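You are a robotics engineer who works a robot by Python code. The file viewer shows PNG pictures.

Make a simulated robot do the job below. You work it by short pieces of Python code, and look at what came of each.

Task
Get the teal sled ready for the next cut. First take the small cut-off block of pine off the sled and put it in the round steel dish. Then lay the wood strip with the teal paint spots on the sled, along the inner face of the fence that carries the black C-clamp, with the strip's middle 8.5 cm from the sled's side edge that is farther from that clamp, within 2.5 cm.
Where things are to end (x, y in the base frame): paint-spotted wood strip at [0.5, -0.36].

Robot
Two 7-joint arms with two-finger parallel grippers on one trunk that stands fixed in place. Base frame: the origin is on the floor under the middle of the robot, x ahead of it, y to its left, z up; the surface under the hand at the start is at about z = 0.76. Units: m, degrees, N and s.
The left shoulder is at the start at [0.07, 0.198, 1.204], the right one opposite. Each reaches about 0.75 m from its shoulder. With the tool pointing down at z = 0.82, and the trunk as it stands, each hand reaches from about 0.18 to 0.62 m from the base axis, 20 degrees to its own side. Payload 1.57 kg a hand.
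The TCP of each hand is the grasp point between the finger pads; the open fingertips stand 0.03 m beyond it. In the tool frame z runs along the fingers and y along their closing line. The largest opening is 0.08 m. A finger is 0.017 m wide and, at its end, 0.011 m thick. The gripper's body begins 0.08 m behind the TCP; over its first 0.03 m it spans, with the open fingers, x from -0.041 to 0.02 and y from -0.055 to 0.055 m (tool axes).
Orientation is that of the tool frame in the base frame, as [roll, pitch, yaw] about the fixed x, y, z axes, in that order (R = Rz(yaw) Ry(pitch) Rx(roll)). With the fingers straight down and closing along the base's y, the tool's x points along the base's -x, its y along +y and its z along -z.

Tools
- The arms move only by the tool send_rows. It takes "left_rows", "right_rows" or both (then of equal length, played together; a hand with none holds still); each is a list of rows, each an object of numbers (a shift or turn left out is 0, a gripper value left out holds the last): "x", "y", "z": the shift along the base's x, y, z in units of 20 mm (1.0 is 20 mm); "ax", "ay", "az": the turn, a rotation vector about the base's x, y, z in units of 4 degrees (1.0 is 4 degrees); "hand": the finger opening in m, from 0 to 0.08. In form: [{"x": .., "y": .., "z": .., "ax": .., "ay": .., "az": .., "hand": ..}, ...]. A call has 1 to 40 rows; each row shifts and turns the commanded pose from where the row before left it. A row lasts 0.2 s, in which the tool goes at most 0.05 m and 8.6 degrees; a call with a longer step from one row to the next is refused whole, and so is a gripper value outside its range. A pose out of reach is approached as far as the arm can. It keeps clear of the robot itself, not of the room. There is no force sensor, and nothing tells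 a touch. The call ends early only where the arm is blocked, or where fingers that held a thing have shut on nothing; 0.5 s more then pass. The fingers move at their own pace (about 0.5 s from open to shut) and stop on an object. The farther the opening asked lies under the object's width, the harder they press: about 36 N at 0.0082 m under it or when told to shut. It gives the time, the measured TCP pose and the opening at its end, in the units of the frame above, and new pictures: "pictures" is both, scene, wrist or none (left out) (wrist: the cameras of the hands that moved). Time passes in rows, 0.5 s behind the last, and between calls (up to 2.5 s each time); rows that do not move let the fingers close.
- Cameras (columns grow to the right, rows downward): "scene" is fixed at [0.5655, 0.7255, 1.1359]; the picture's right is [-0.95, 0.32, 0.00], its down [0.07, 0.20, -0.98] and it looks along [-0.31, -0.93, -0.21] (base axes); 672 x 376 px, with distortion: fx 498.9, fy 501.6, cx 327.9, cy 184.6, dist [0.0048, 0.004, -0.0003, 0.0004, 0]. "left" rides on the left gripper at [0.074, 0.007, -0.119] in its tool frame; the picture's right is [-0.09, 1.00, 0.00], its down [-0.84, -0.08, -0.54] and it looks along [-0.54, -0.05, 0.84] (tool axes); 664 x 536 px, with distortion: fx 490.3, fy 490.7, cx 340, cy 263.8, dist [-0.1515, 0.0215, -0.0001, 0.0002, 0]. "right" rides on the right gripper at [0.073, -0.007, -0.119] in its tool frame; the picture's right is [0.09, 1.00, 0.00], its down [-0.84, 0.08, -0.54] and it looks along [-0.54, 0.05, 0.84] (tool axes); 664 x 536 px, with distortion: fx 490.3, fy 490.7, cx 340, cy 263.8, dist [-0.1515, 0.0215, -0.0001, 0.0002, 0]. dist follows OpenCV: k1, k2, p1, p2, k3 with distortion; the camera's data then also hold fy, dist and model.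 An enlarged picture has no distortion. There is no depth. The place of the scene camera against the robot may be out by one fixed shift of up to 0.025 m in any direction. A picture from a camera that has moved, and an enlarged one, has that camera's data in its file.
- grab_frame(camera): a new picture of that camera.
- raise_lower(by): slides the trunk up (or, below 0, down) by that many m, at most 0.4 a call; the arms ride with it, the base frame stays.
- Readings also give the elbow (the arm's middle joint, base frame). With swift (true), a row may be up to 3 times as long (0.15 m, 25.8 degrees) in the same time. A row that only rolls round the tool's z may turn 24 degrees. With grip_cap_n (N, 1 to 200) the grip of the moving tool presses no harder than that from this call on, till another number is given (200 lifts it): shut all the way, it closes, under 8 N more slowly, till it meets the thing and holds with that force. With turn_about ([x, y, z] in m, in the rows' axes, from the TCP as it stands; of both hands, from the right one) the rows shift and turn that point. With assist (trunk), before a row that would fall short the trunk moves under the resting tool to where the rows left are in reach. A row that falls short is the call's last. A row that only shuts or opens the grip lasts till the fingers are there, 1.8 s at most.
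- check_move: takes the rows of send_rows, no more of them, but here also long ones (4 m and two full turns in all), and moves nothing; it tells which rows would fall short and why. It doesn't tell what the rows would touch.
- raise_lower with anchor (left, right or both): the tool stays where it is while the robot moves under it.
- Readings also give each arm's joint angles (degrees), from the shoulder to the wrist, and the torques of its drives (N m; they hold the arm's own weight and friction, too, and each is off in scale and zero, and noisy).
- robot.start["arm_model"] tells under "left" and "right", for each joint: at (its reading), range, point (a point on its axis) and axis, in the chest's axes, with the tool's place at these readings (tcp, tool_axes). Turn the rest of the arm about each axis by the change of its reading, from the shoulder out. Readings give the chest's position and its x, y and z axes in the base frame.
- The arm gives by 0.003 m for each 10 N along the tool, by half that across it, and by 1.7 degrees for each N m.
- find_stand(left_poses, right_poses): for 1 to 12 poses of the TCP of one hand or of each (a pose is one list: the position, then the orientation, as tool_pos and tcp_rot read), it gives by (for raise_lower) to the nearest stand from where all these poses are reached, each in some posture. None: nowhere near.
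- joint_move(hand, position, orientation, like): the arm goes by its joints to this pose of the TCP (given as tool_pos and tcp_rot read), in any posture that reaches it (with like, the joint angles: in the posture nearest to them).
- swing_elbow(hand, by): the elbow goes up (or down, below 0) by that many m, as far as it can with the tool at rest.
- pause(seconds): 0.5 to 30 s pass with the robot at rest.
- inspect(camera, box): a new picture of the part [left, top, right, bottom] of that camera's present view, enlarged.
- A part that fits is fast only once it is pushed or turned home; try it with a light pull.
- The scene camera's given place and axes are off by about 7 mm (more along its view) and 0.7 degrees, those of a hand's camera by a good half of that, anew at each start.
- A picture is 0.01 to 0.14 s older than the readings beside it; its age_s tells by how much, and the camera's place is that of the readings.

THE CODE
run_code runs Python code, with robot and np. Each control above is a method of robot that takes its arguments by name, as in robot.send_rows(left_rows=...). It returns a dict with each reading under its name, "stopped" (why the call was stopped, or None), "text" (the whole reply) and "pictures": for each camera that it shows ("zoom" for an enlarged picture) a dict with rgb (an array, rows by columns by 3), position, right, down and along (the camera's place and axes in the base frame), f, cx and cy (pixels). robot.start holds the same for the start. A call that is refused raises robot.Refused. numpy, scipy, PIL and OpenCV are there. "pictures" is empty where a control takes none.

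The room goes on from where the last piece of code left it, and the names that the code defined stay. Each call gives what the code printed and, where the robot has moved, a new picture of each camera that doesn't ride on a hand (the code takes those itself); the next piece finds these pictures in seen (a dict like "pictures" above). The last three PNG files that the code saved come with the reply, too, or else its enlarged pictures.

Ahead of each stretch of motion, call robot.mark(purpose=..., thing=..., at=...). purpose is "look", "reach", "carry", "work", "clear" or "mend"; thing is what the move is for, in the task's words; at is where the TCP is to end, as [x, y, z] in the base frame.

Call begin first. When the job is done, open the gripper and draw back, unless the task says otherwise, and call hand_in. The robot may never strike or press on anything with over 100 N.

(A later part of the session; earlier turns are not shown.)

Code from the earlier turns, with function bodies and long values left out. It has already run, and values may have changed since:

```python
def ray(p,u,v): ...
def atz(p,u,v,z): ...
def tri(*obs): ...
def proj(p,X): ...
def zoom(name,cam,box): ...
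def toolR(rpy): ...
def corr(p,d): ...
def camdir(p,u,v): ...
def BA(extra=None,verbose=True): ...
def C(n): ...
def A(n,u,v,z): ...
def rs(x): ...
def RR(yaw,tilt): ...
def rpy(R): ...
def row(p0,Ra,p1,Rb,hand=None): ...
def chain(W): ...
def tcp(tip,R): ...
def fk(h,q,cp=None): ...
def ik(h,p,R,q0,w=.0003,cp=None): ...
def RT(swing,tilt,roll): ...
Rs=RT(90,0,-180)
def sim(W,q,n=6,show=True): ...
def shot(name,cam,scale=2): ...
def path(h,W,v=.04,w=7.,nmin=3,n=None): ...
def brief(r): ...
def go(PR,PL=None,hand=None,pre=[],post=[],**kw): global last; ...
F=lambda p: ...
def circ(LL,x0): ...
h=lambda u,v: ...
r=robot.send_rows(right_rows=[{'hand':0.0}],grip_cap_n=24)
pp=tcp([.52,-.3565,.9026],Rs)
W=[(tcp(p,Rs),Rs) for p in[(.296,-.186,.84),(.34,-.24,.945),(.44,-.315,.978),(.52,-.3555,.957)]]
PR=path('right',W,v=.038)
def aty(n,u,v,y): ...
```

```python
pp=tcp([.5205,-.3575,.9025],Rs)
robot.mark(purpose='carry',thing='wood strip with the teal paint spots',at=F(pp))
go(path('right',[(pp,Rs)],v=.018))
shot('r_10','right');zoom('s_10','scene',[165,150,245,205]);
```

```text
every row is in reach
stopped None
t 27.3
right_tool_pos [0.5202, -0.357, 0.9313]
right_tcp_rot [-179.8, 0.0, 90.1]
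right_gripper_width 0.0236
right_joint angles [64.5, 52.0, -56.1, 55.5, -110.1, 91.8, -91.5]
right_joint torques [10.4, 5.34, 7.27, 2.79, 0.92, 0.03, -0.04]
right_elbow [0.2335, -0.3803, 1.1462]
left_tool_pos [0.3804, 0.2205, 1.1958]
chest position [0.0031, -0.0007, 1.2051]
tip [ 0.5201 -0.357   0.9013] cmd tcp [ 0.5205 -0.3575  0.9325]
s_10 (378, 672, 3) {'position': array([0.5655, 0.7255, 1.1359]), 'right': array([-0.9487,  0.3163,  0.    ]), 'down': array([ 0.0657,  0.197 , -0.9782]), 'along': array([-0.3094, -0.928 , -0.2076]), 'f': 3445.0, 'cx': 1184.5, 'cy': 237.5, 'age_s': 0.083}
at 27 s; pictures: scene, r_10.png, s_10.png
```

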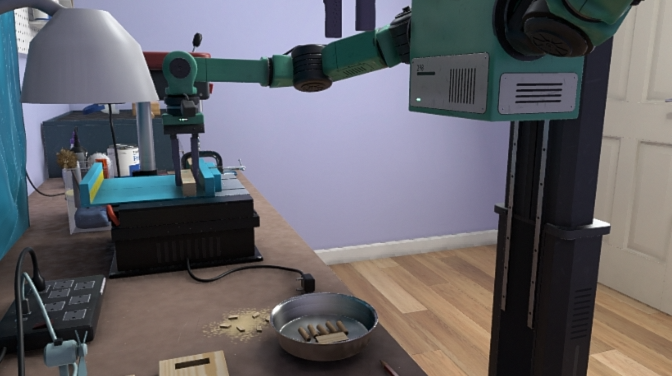

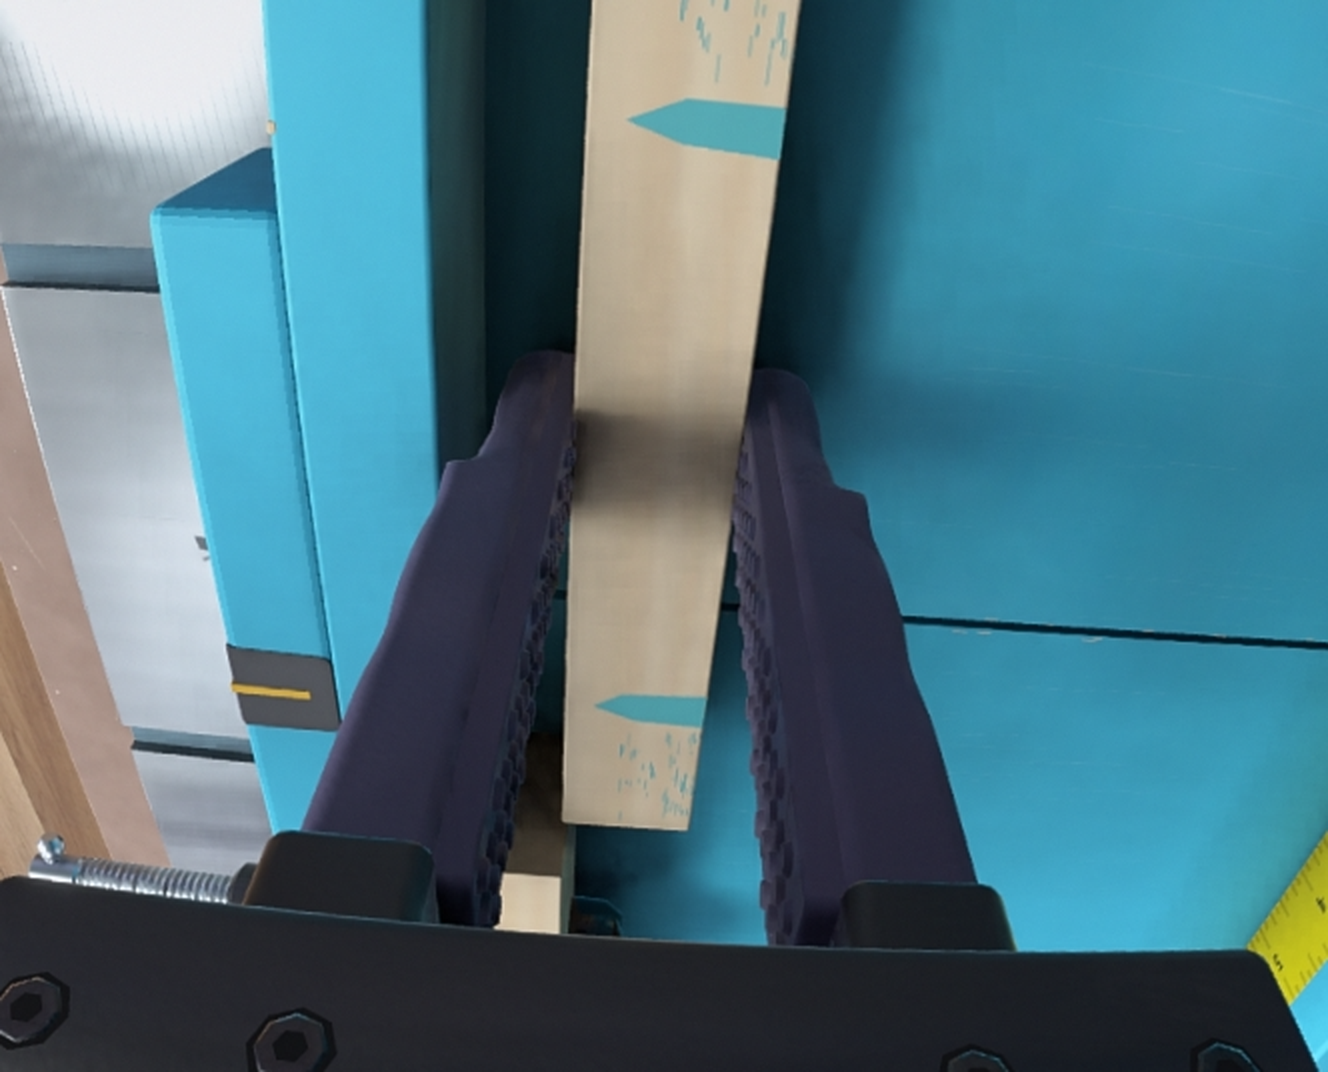

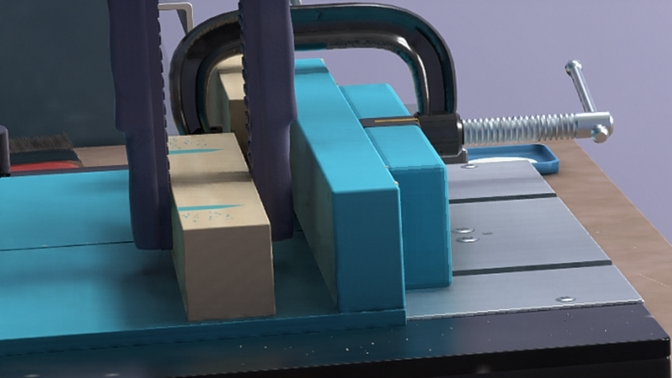

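```python
print('strip',[A('r_10',*h(u,v),.9213) for u,v in[(562,821),(687,830)]],'stop',A('r_10',*h(559,877),.9314),A('r_10',*h(545,735),.8942))
print('scene strip end',[aty('s_10',u,v,-.2803) for u,v in[(183,230),(270,224),(188,320),(275,315)]])
yy=-.3575
W=[(tcp(p,Rs),Rs) for p in[(.521,yy,.929),(.536,yy,.941),(.554,yy,.933)]]
PR=path('right',W,v=.016)
print([F(p+.03*R[:,2]) for p,R in PR])
robot.mark(purpose='reach',thing='wood strip with the teal paint spots',at=F(W[-1][0]))
go(PR,pre=[{'hand':.0305}],hand=[(len(PR)-3,.006)])
shot('r_11','right');zoom('s_11','scene',[165,150,245,205]);
```

```text
strip [array([ 0.51  , -0.4345,  0.9213]), array([ 0.534 , -0.4345,  0.9213])] stop [ 0.5105 -0.4384  0.9314] [ 0.5035 -0.4389  0.8942]
scene strip end [array([ 0.5322, -0.2803,  0.9209]), array([ 0.5081, -0.2803,  0.9211]), array([ 0.5323, -0.2803,  0.8946]), array([ 0.5082, -0.2803,  0.8943])]
[[0.5205, -0.3575, 0.9025], [0.5205, -0.3575, 0.9067], [0.5206, -0.3575, 0.9161], [0.5214, -0.3575, 0.9308], [0.5333, -0.3575, 0.9405], [0.5451, -0.3575, 0.9391], [0.5516, -0.3575, 0.9351], [0.554, -0.3575, 0.933]]
every row is in reach
stopped None
t 29.8
right_tool_pos [0.5536, -0.3576, 0.9617]
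right_tcp_rot [-179.9, -0.1, 90.1]
right_gripper_width 0.0128
right_joint angles [73.5, 43.3, -56.9, 40.4, -114.1, 94.2, -97.4]
right_joint torques [11.49, 3.17, 6.19, 3.0, 0.99, 0.01, -0.03]
right_elbow [0.2632, -0.3553, 1.1626]
left_tool_pos [0.3804, 0.2208, 1.1958]
chest position [0.0033, -0.0005, 1.2051]
tip [ 0.5535 -0.3575  0.9317] cmd tcp [ 0.554  -0.3575  0.963 ]
s_11 (378, 672, 3) {'position': array([0.5655, 0.7255, 1.1359]), 'right': array([-0.9487,  0.3163,  0.    ]), 'down': array([ 0.0657,  0.197 , -0.9782]), 'along': array([-0.3094, -0.928 , -0.2076]), 'f': 3445.0, 'cx': 1184.5, 'cy': 237.5, 'age_s': 0.089}
at 30 s; pictures: scene, r_11.png, s_11.png
```

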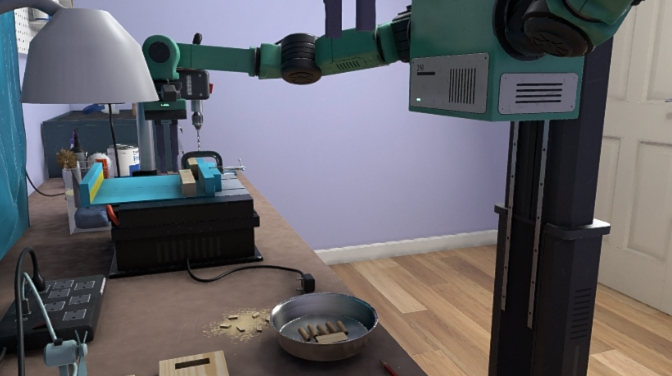

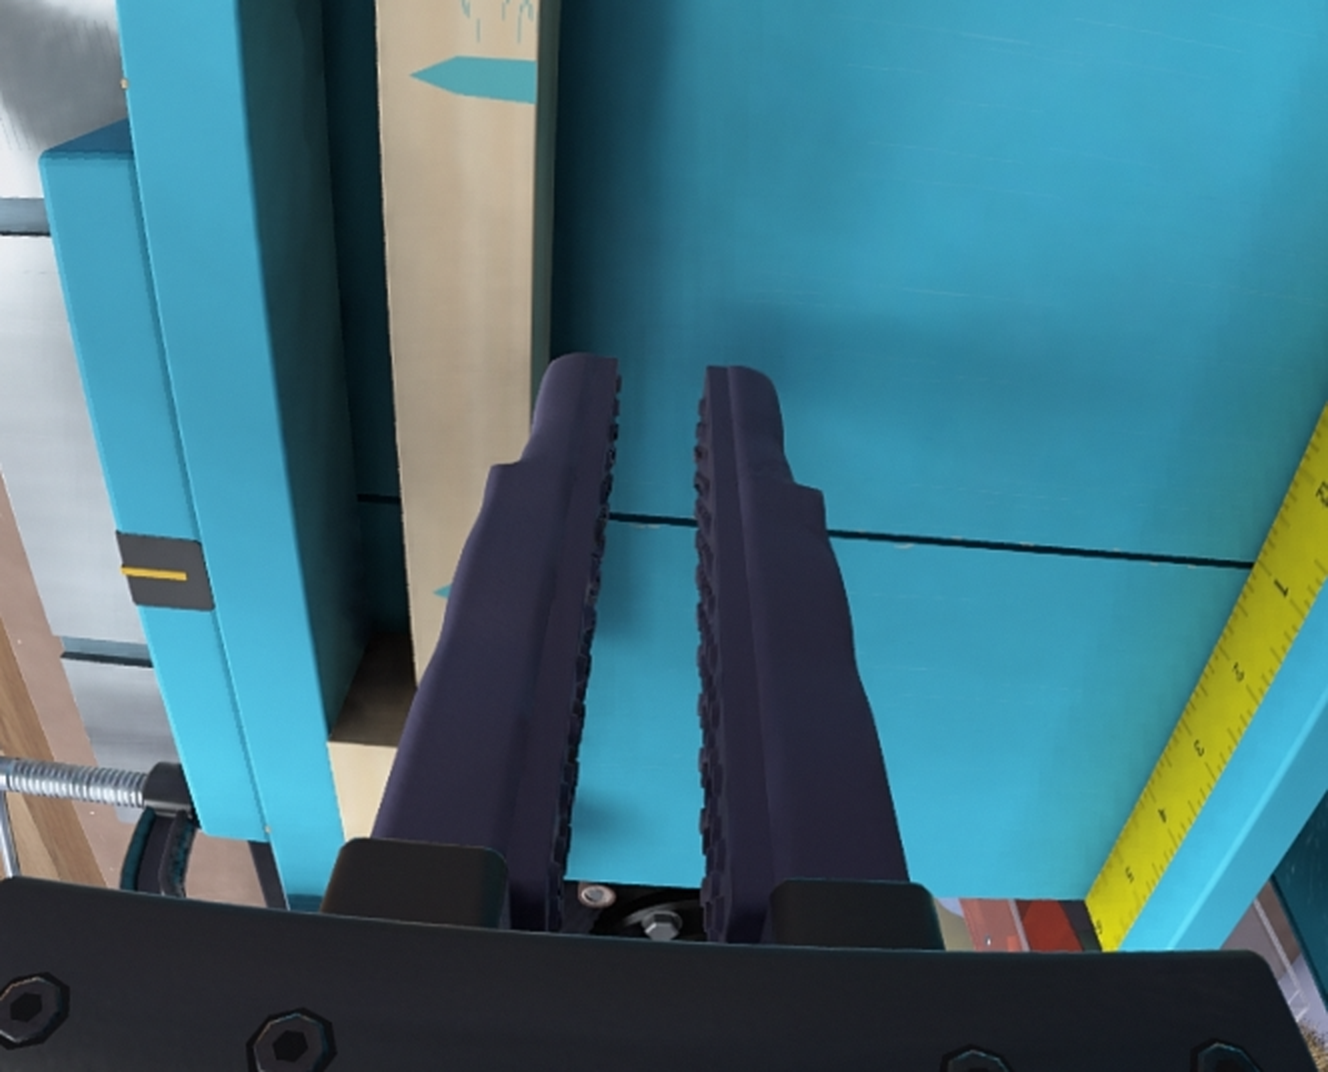

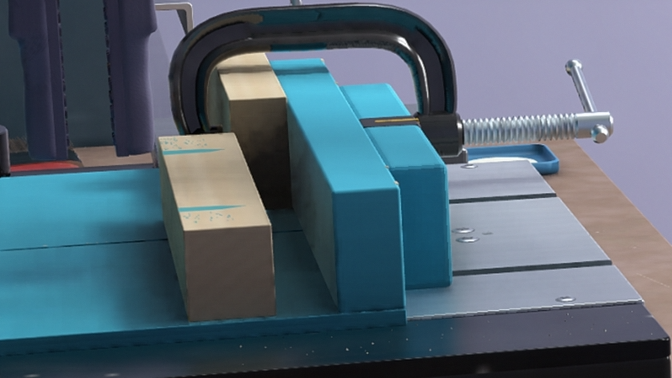

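```python
r=shot('r_12','right',1);print(r['text'])
print([aty('s_11',u,v,-.2803) for u,v in[(185,232),(272,224),(190,321),(275,316)]],aty('s_11',153,140,-.352),aty('s_11',116,152,-.349),aty('s_11',69,160,-.349))
```

```text
taken
[array([ 0.5316, -0.2803,  0.9203]), array([ 0.5076, -0.2803,  0.921 ]), array([ 0.5318, -0.2803,  0.8943]), array([ 0.5082, -0.2803,  0.894 ])] [ 0.5365 -0.352   0.9348] [ 0.5475 -0.349   0.9323] [ 0.5611 -0.349   0.9307]
at 30 s; pictures: r_12.png
```

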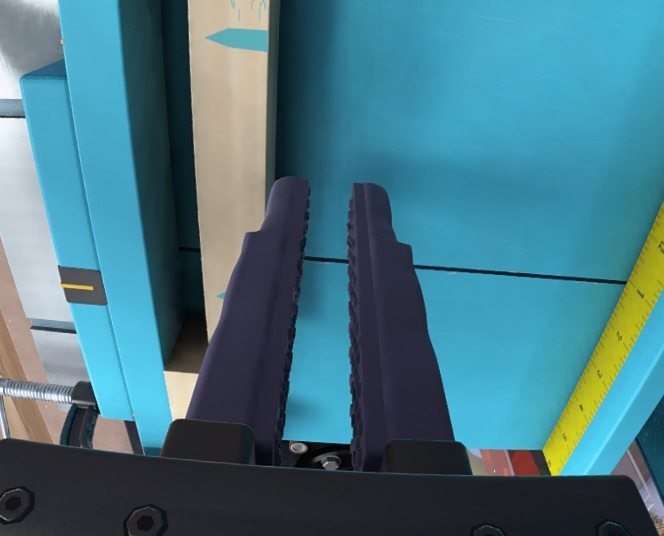

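```python
pq=tcp([.5535,yy,.9005],Rs)
robot.mark(purpose='reach',thing='wood strip with the teal paint spots',at=F(pq))
go(path('right',[(pq,Rs)],v=.02))
shot('r_13','right',1);zoom('s_13','scene',[155,150,235,205]);
```

```text
every row is in reach
stopped None
t 31.8
right_tool_pos [0.5533, -0.3566, 0.9296]
right_tcp_rot [-179.8, -0.1, 90.1]
right_gripper_width 0.0073
right_joint angles [70.2, 42.6, -57.2, 39.0, -113.7, 90.3, -97.9]
right_joint torques [11.3, 3.98, 5.82, 3.12, 0.91, 0.17, -0.03]
right_elbow [0.262, -0.349, 1.1502]
left_tool_pos [0.3805, 0.2206, 1.1958]
chest position [0.0032, -0.0006, 1.2051]
tip [ 0.5532 -0.3565  0.8996] cmd tcp [ 0.5535 -0.3575  0.9305]
s_13 (378, 672, 3) {'position': array([0.5655, 0.7255, 1.1359]), 'right': array([-0.9487,  0.3163,  0.    ]), 'down': array([ 0.0657,  0.197 , -0.9782]), 'along': array([-0.3094, -0.928 , -0.2076]), 'f': 3445.0, 'cx': 1253.7, 'cy': 237.5, 'age_s': 0.099}
at 32 s; pictures: scene, r_13.png, s_13.png
```

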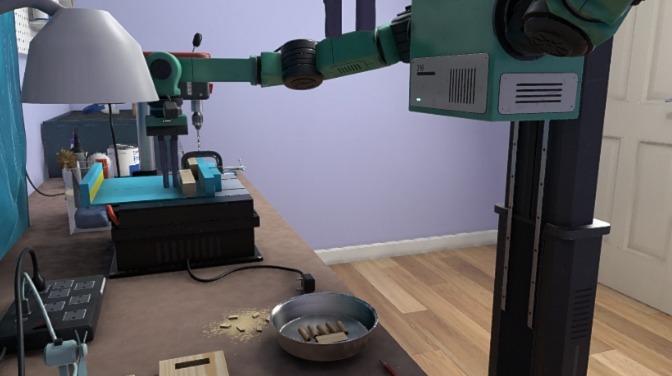

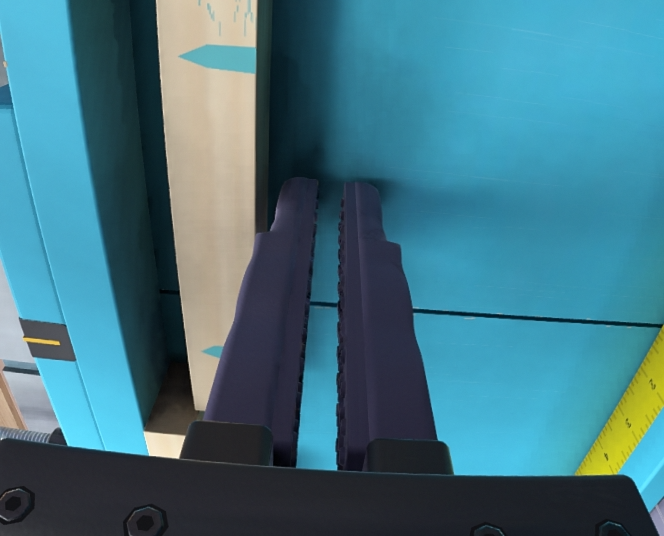

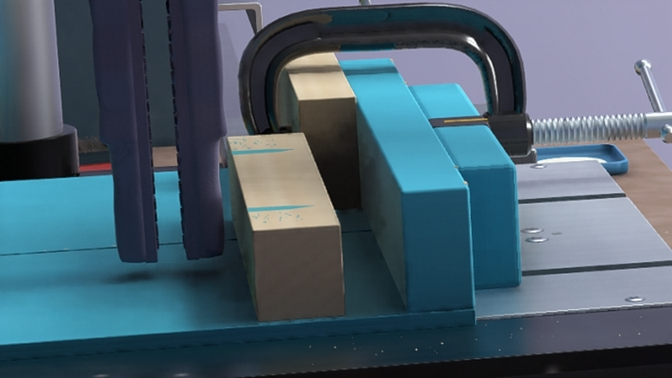

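```python
pq=tcp([.5285,yy,.9005],Rs)
robot.mark(purpose='work',thing='wood strip with the teal paint spots',at=F(pq))
go(path('right',[(pq,Rs)],v=.006))
shot('r_14','right');zoom('s_14','scene',[165,150,245,205]);
```

```text
every row is in reach
stopped None
t 33.3
right_tool_pos [0.5285, -0.3561, 0.9309]
right_tcp_rot [-179.9, -0.1, 90.0]
right_gripper_width 0.0065
right_joint angles [65.6, 50.1, -56.6, 52.3, -110.6, 91.2, -92.6]
right_joint torques [9.84, 4.8, 6.35, 2.6, 0.91, 0.77, -0.05]
right_elbow [0.2357, -0.3756, 1.1419]
left_tool_pos [0.379, 0.2209, 1.1951]
chest position [0.0043, -0.0016, 1.2035]
tip [ 0.5284 -0.356   0.9009] cmd tcp [ 0.5285 -0.3575  0.9305]
s_14 (378, 672, 3) {'position': array([0.5655, 0.7255, 1.1359]), 'right': array([-0.9487,  0.3163,  0.    ]), 'down': array([ 0.0657,  0.197 , -0.9782]), 'along': array([-0.3094, -0.928 , -0.2076]), 'f': 3445.0, 'cx': 1184.5, 'cy': 237.5, 'age_s': 0.059}
at 33 s; pictures: scene, r_14.png, s_14.png
```

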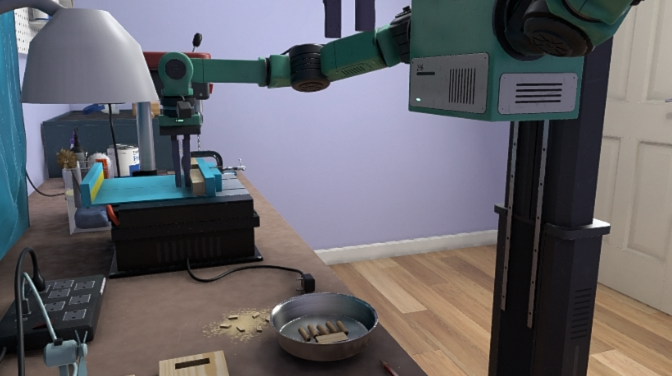

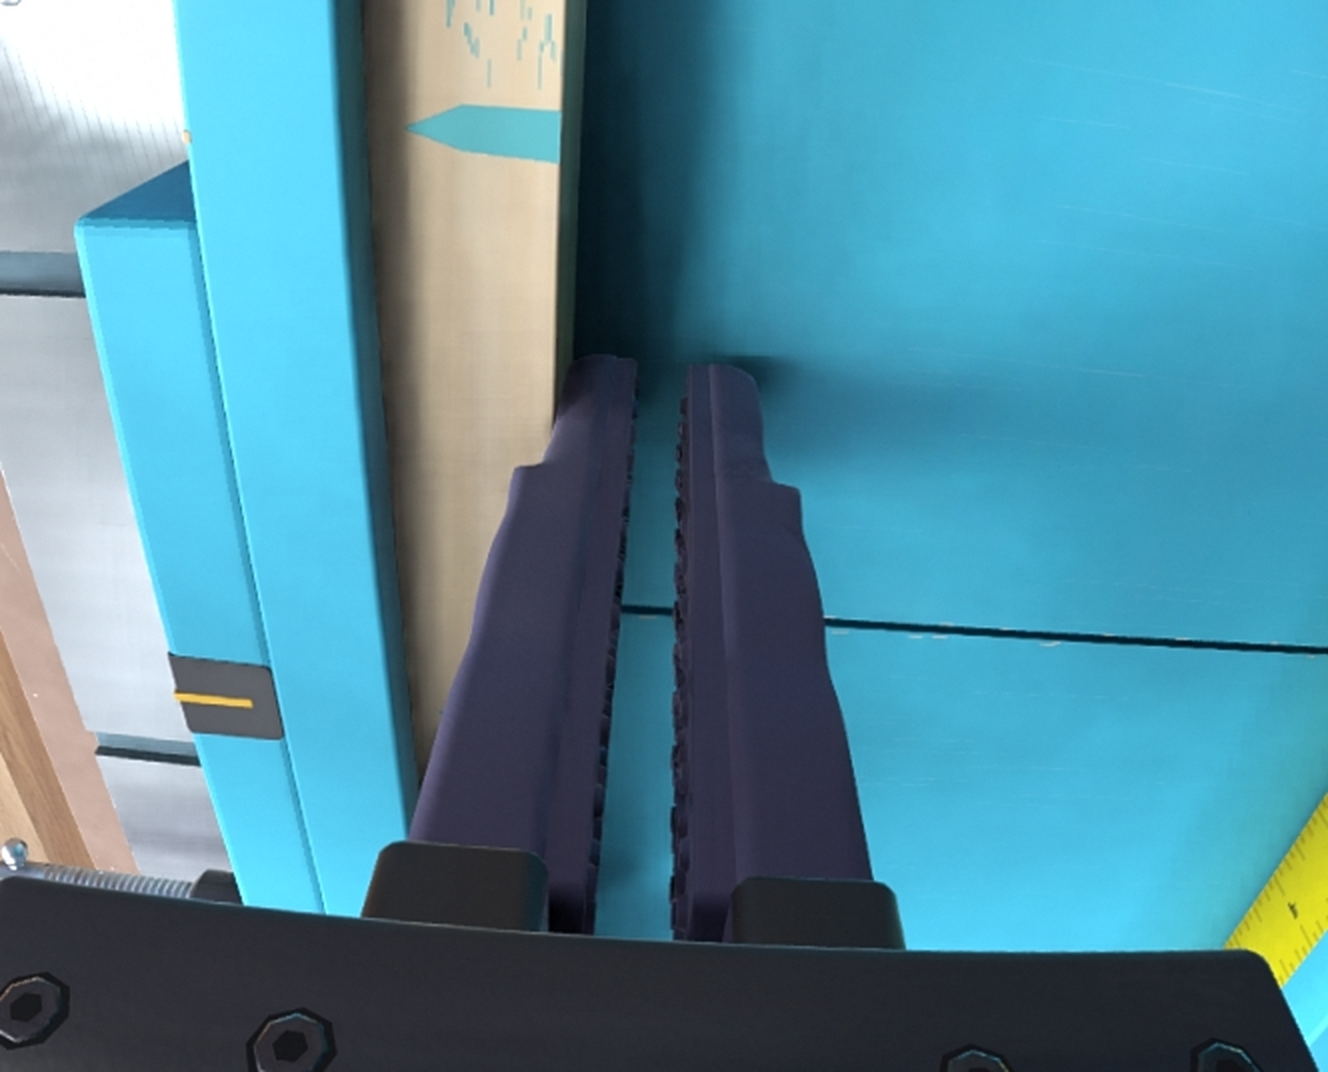

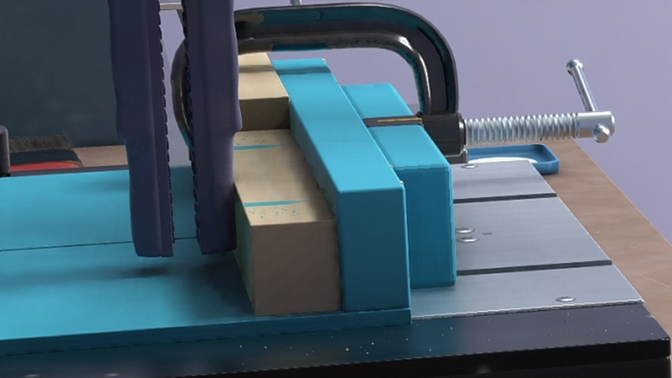

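```python
W=[(tcp(p,Rs),Rs) for p in[(.536,yy,.906),(.537,yy,.945),(.505,-.345,1.03)]]
PR=path('right',W,v=.03)
tips=[p+.03*R[:,2] for p,R in PR];print([F(t) for t in tips])
k=next(i for i,t in enumerate(tips) if t[2]>.96)
robot.mark(purpose='clear',thing='wood strip with the teal paint spots',at=F(W[-1][0]))
go(PR,hand=[(k,.08)],grip_cap_n=200)
shot('r_15','right');zoom('s_15','scene',[165,150,245,205]);zoom('s_16','scene',[250,255,400,370]);
```

```text
[[0.5285, -0.3575, 0.9005], [0.5347, -0.3575, 0.904], [0.5367, -0.3575, 0.9198], [0.537, -0.3575, 0.945], [0.5335, -0.3561, 0.9716], [0.5245, -0.3525, 0.9967], [0.5149, -0.3488, 1.0148], [0.508, -0.3461, 1.0256], [0.505, -0.345, 1.03]]
every row is in reach
stopped None
t 35.3
right_tool_pos [0.5035, -0.3454, 1.0595]
right_tcp_rot [-179.8, -0.2, 90.0]
right_gripper_width 0.08
right_joint angles [77.5, 55.4, -54.6, 64.0, -108.0, 108.9, -86.7]
right_joint torques [10.58, 1.6, 7.29, 2.21, 0.77, 0.15, -0.1]
right_elbow [0.2306, -0.3926, 1.185]
left_tool_pos [0.3793, 0.221, 1.1973]
chest position [0.0024, -0.0003, 1.2048]
tip [ 0.5034 -0.3453  1.0295] cmd tcp [ 0.505 -0.345  1.06 ]
s_15 (378, 672, 3) {'position': array([0.5655, 0.7255, 1.1359]), 'right': array([-0.9487,  0.3163,  0.    ]), 'down': array([ 0.0657,  0.197 , -0.9782]), 'along': array([-0.3094, -0.928 , -0.2076]), 'f': 3445.0, 'cx': 1184.5, 'cy': 237.5, 'age_s': 0.101}
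s_16 (378, 672, 3) {'position': array([0.5655, 0.7255, 1.1359]), 'right': array([-0.9487,  0.3163,  0.    ]), 'down': array([ 0.0657,  0.197 , -0.9782]), 'along': array([-0.3094, -0.928 , -0.2076]), 'f': 1648.6, 'cx': 345.5, 'cy': -231.5, 'age_s': 0.101}
at 35 s; pictures: scene, r_15.png, s_15.png, s_16.png
```

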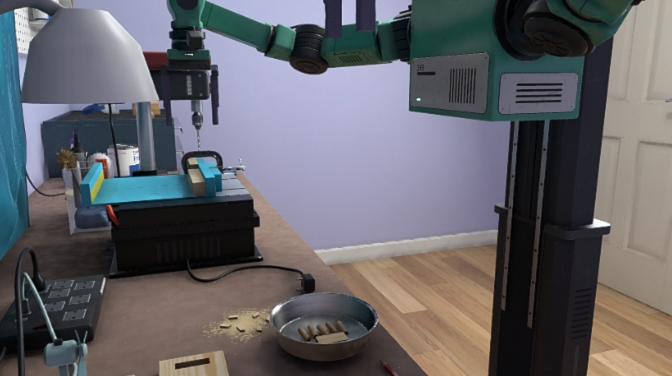

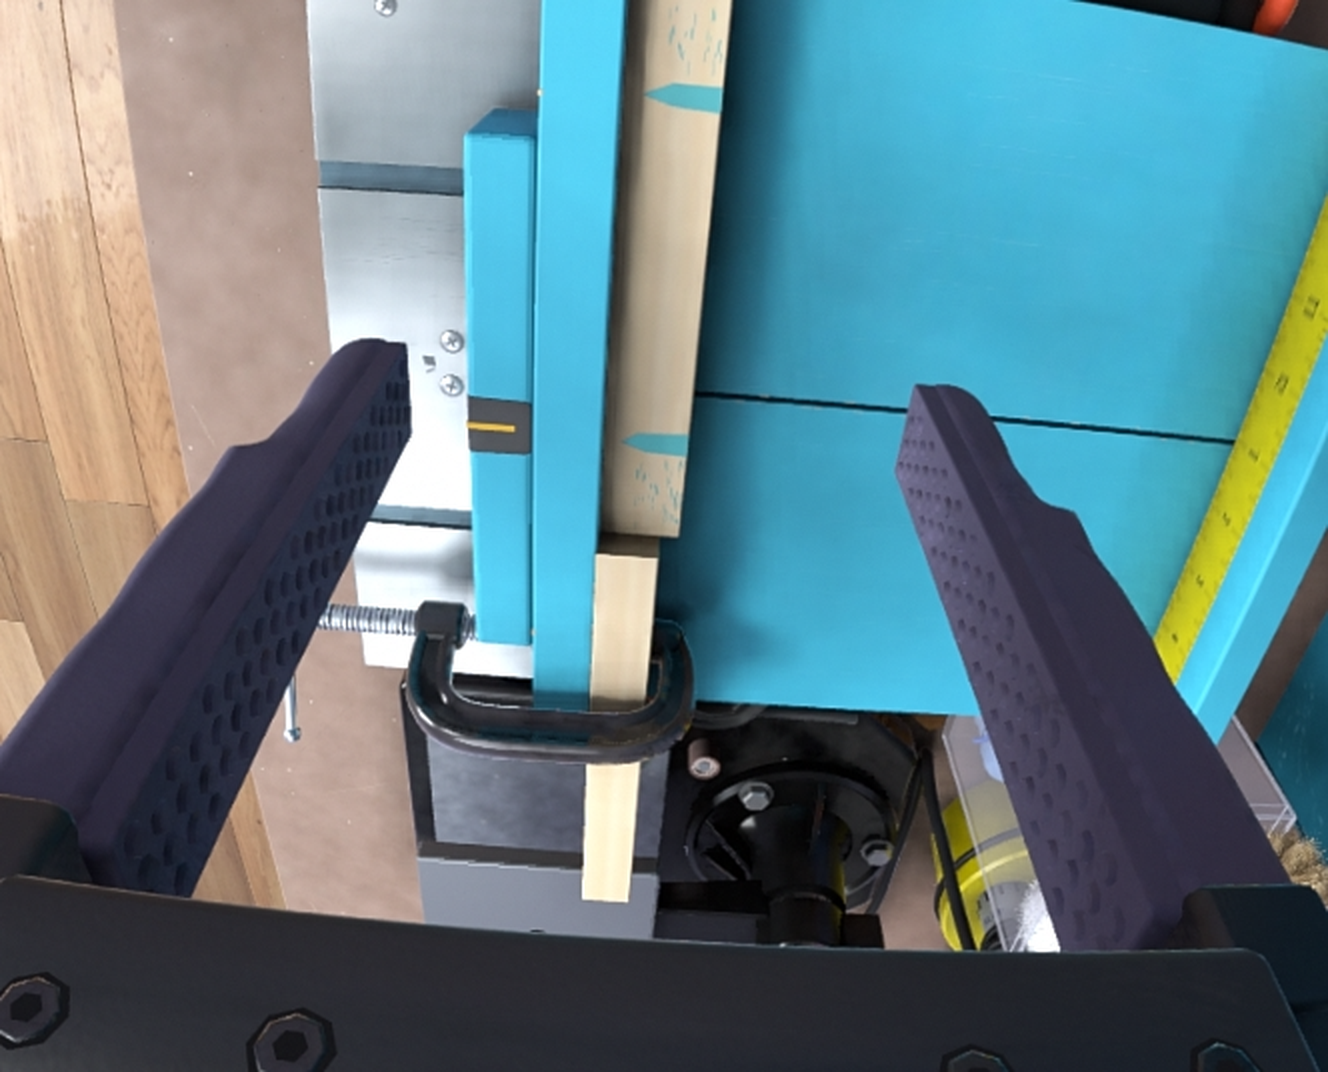

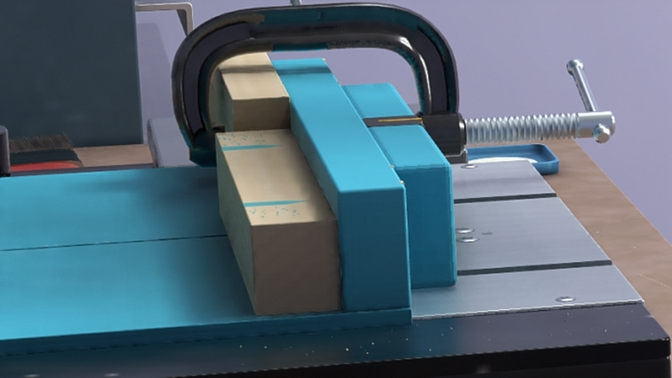

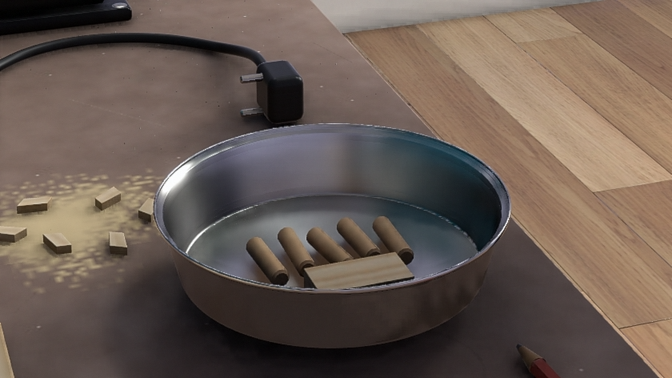

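```python
a=A('r_15',*h(603,533),.9213);b=A('r_15',*h(678,537),.9213);c=A('r_15',*h(732,0),.9213);d=A('r_15',*h(629,0),.9213)
e=A('r_15',*h(1075,0),.8942)
mid=np.array([(a[0]+b[0]+c[0]+d[0])/4,(a[1]+b[1])/2+.078])
print(a,b,c,d,'edge',e,'mid',mid,'from edge',e[1]-mid[1])
```

```text
[ 0.49   -0.4381  0.9213] [ 0.5129 -0.4374  0.9213] [ 0.5123 -0.2871  0.9213] [ 0.4883 -0.2893  0.9213] edge [ 0.6037 -0.2769  0.8942] mid [ 0.500875 -0.35975 ] from edge 0.08284999999999998
at 35 s; pictures: none, as the robot has not moved
```

Request:
hand_in()

```text
Handed in.
```

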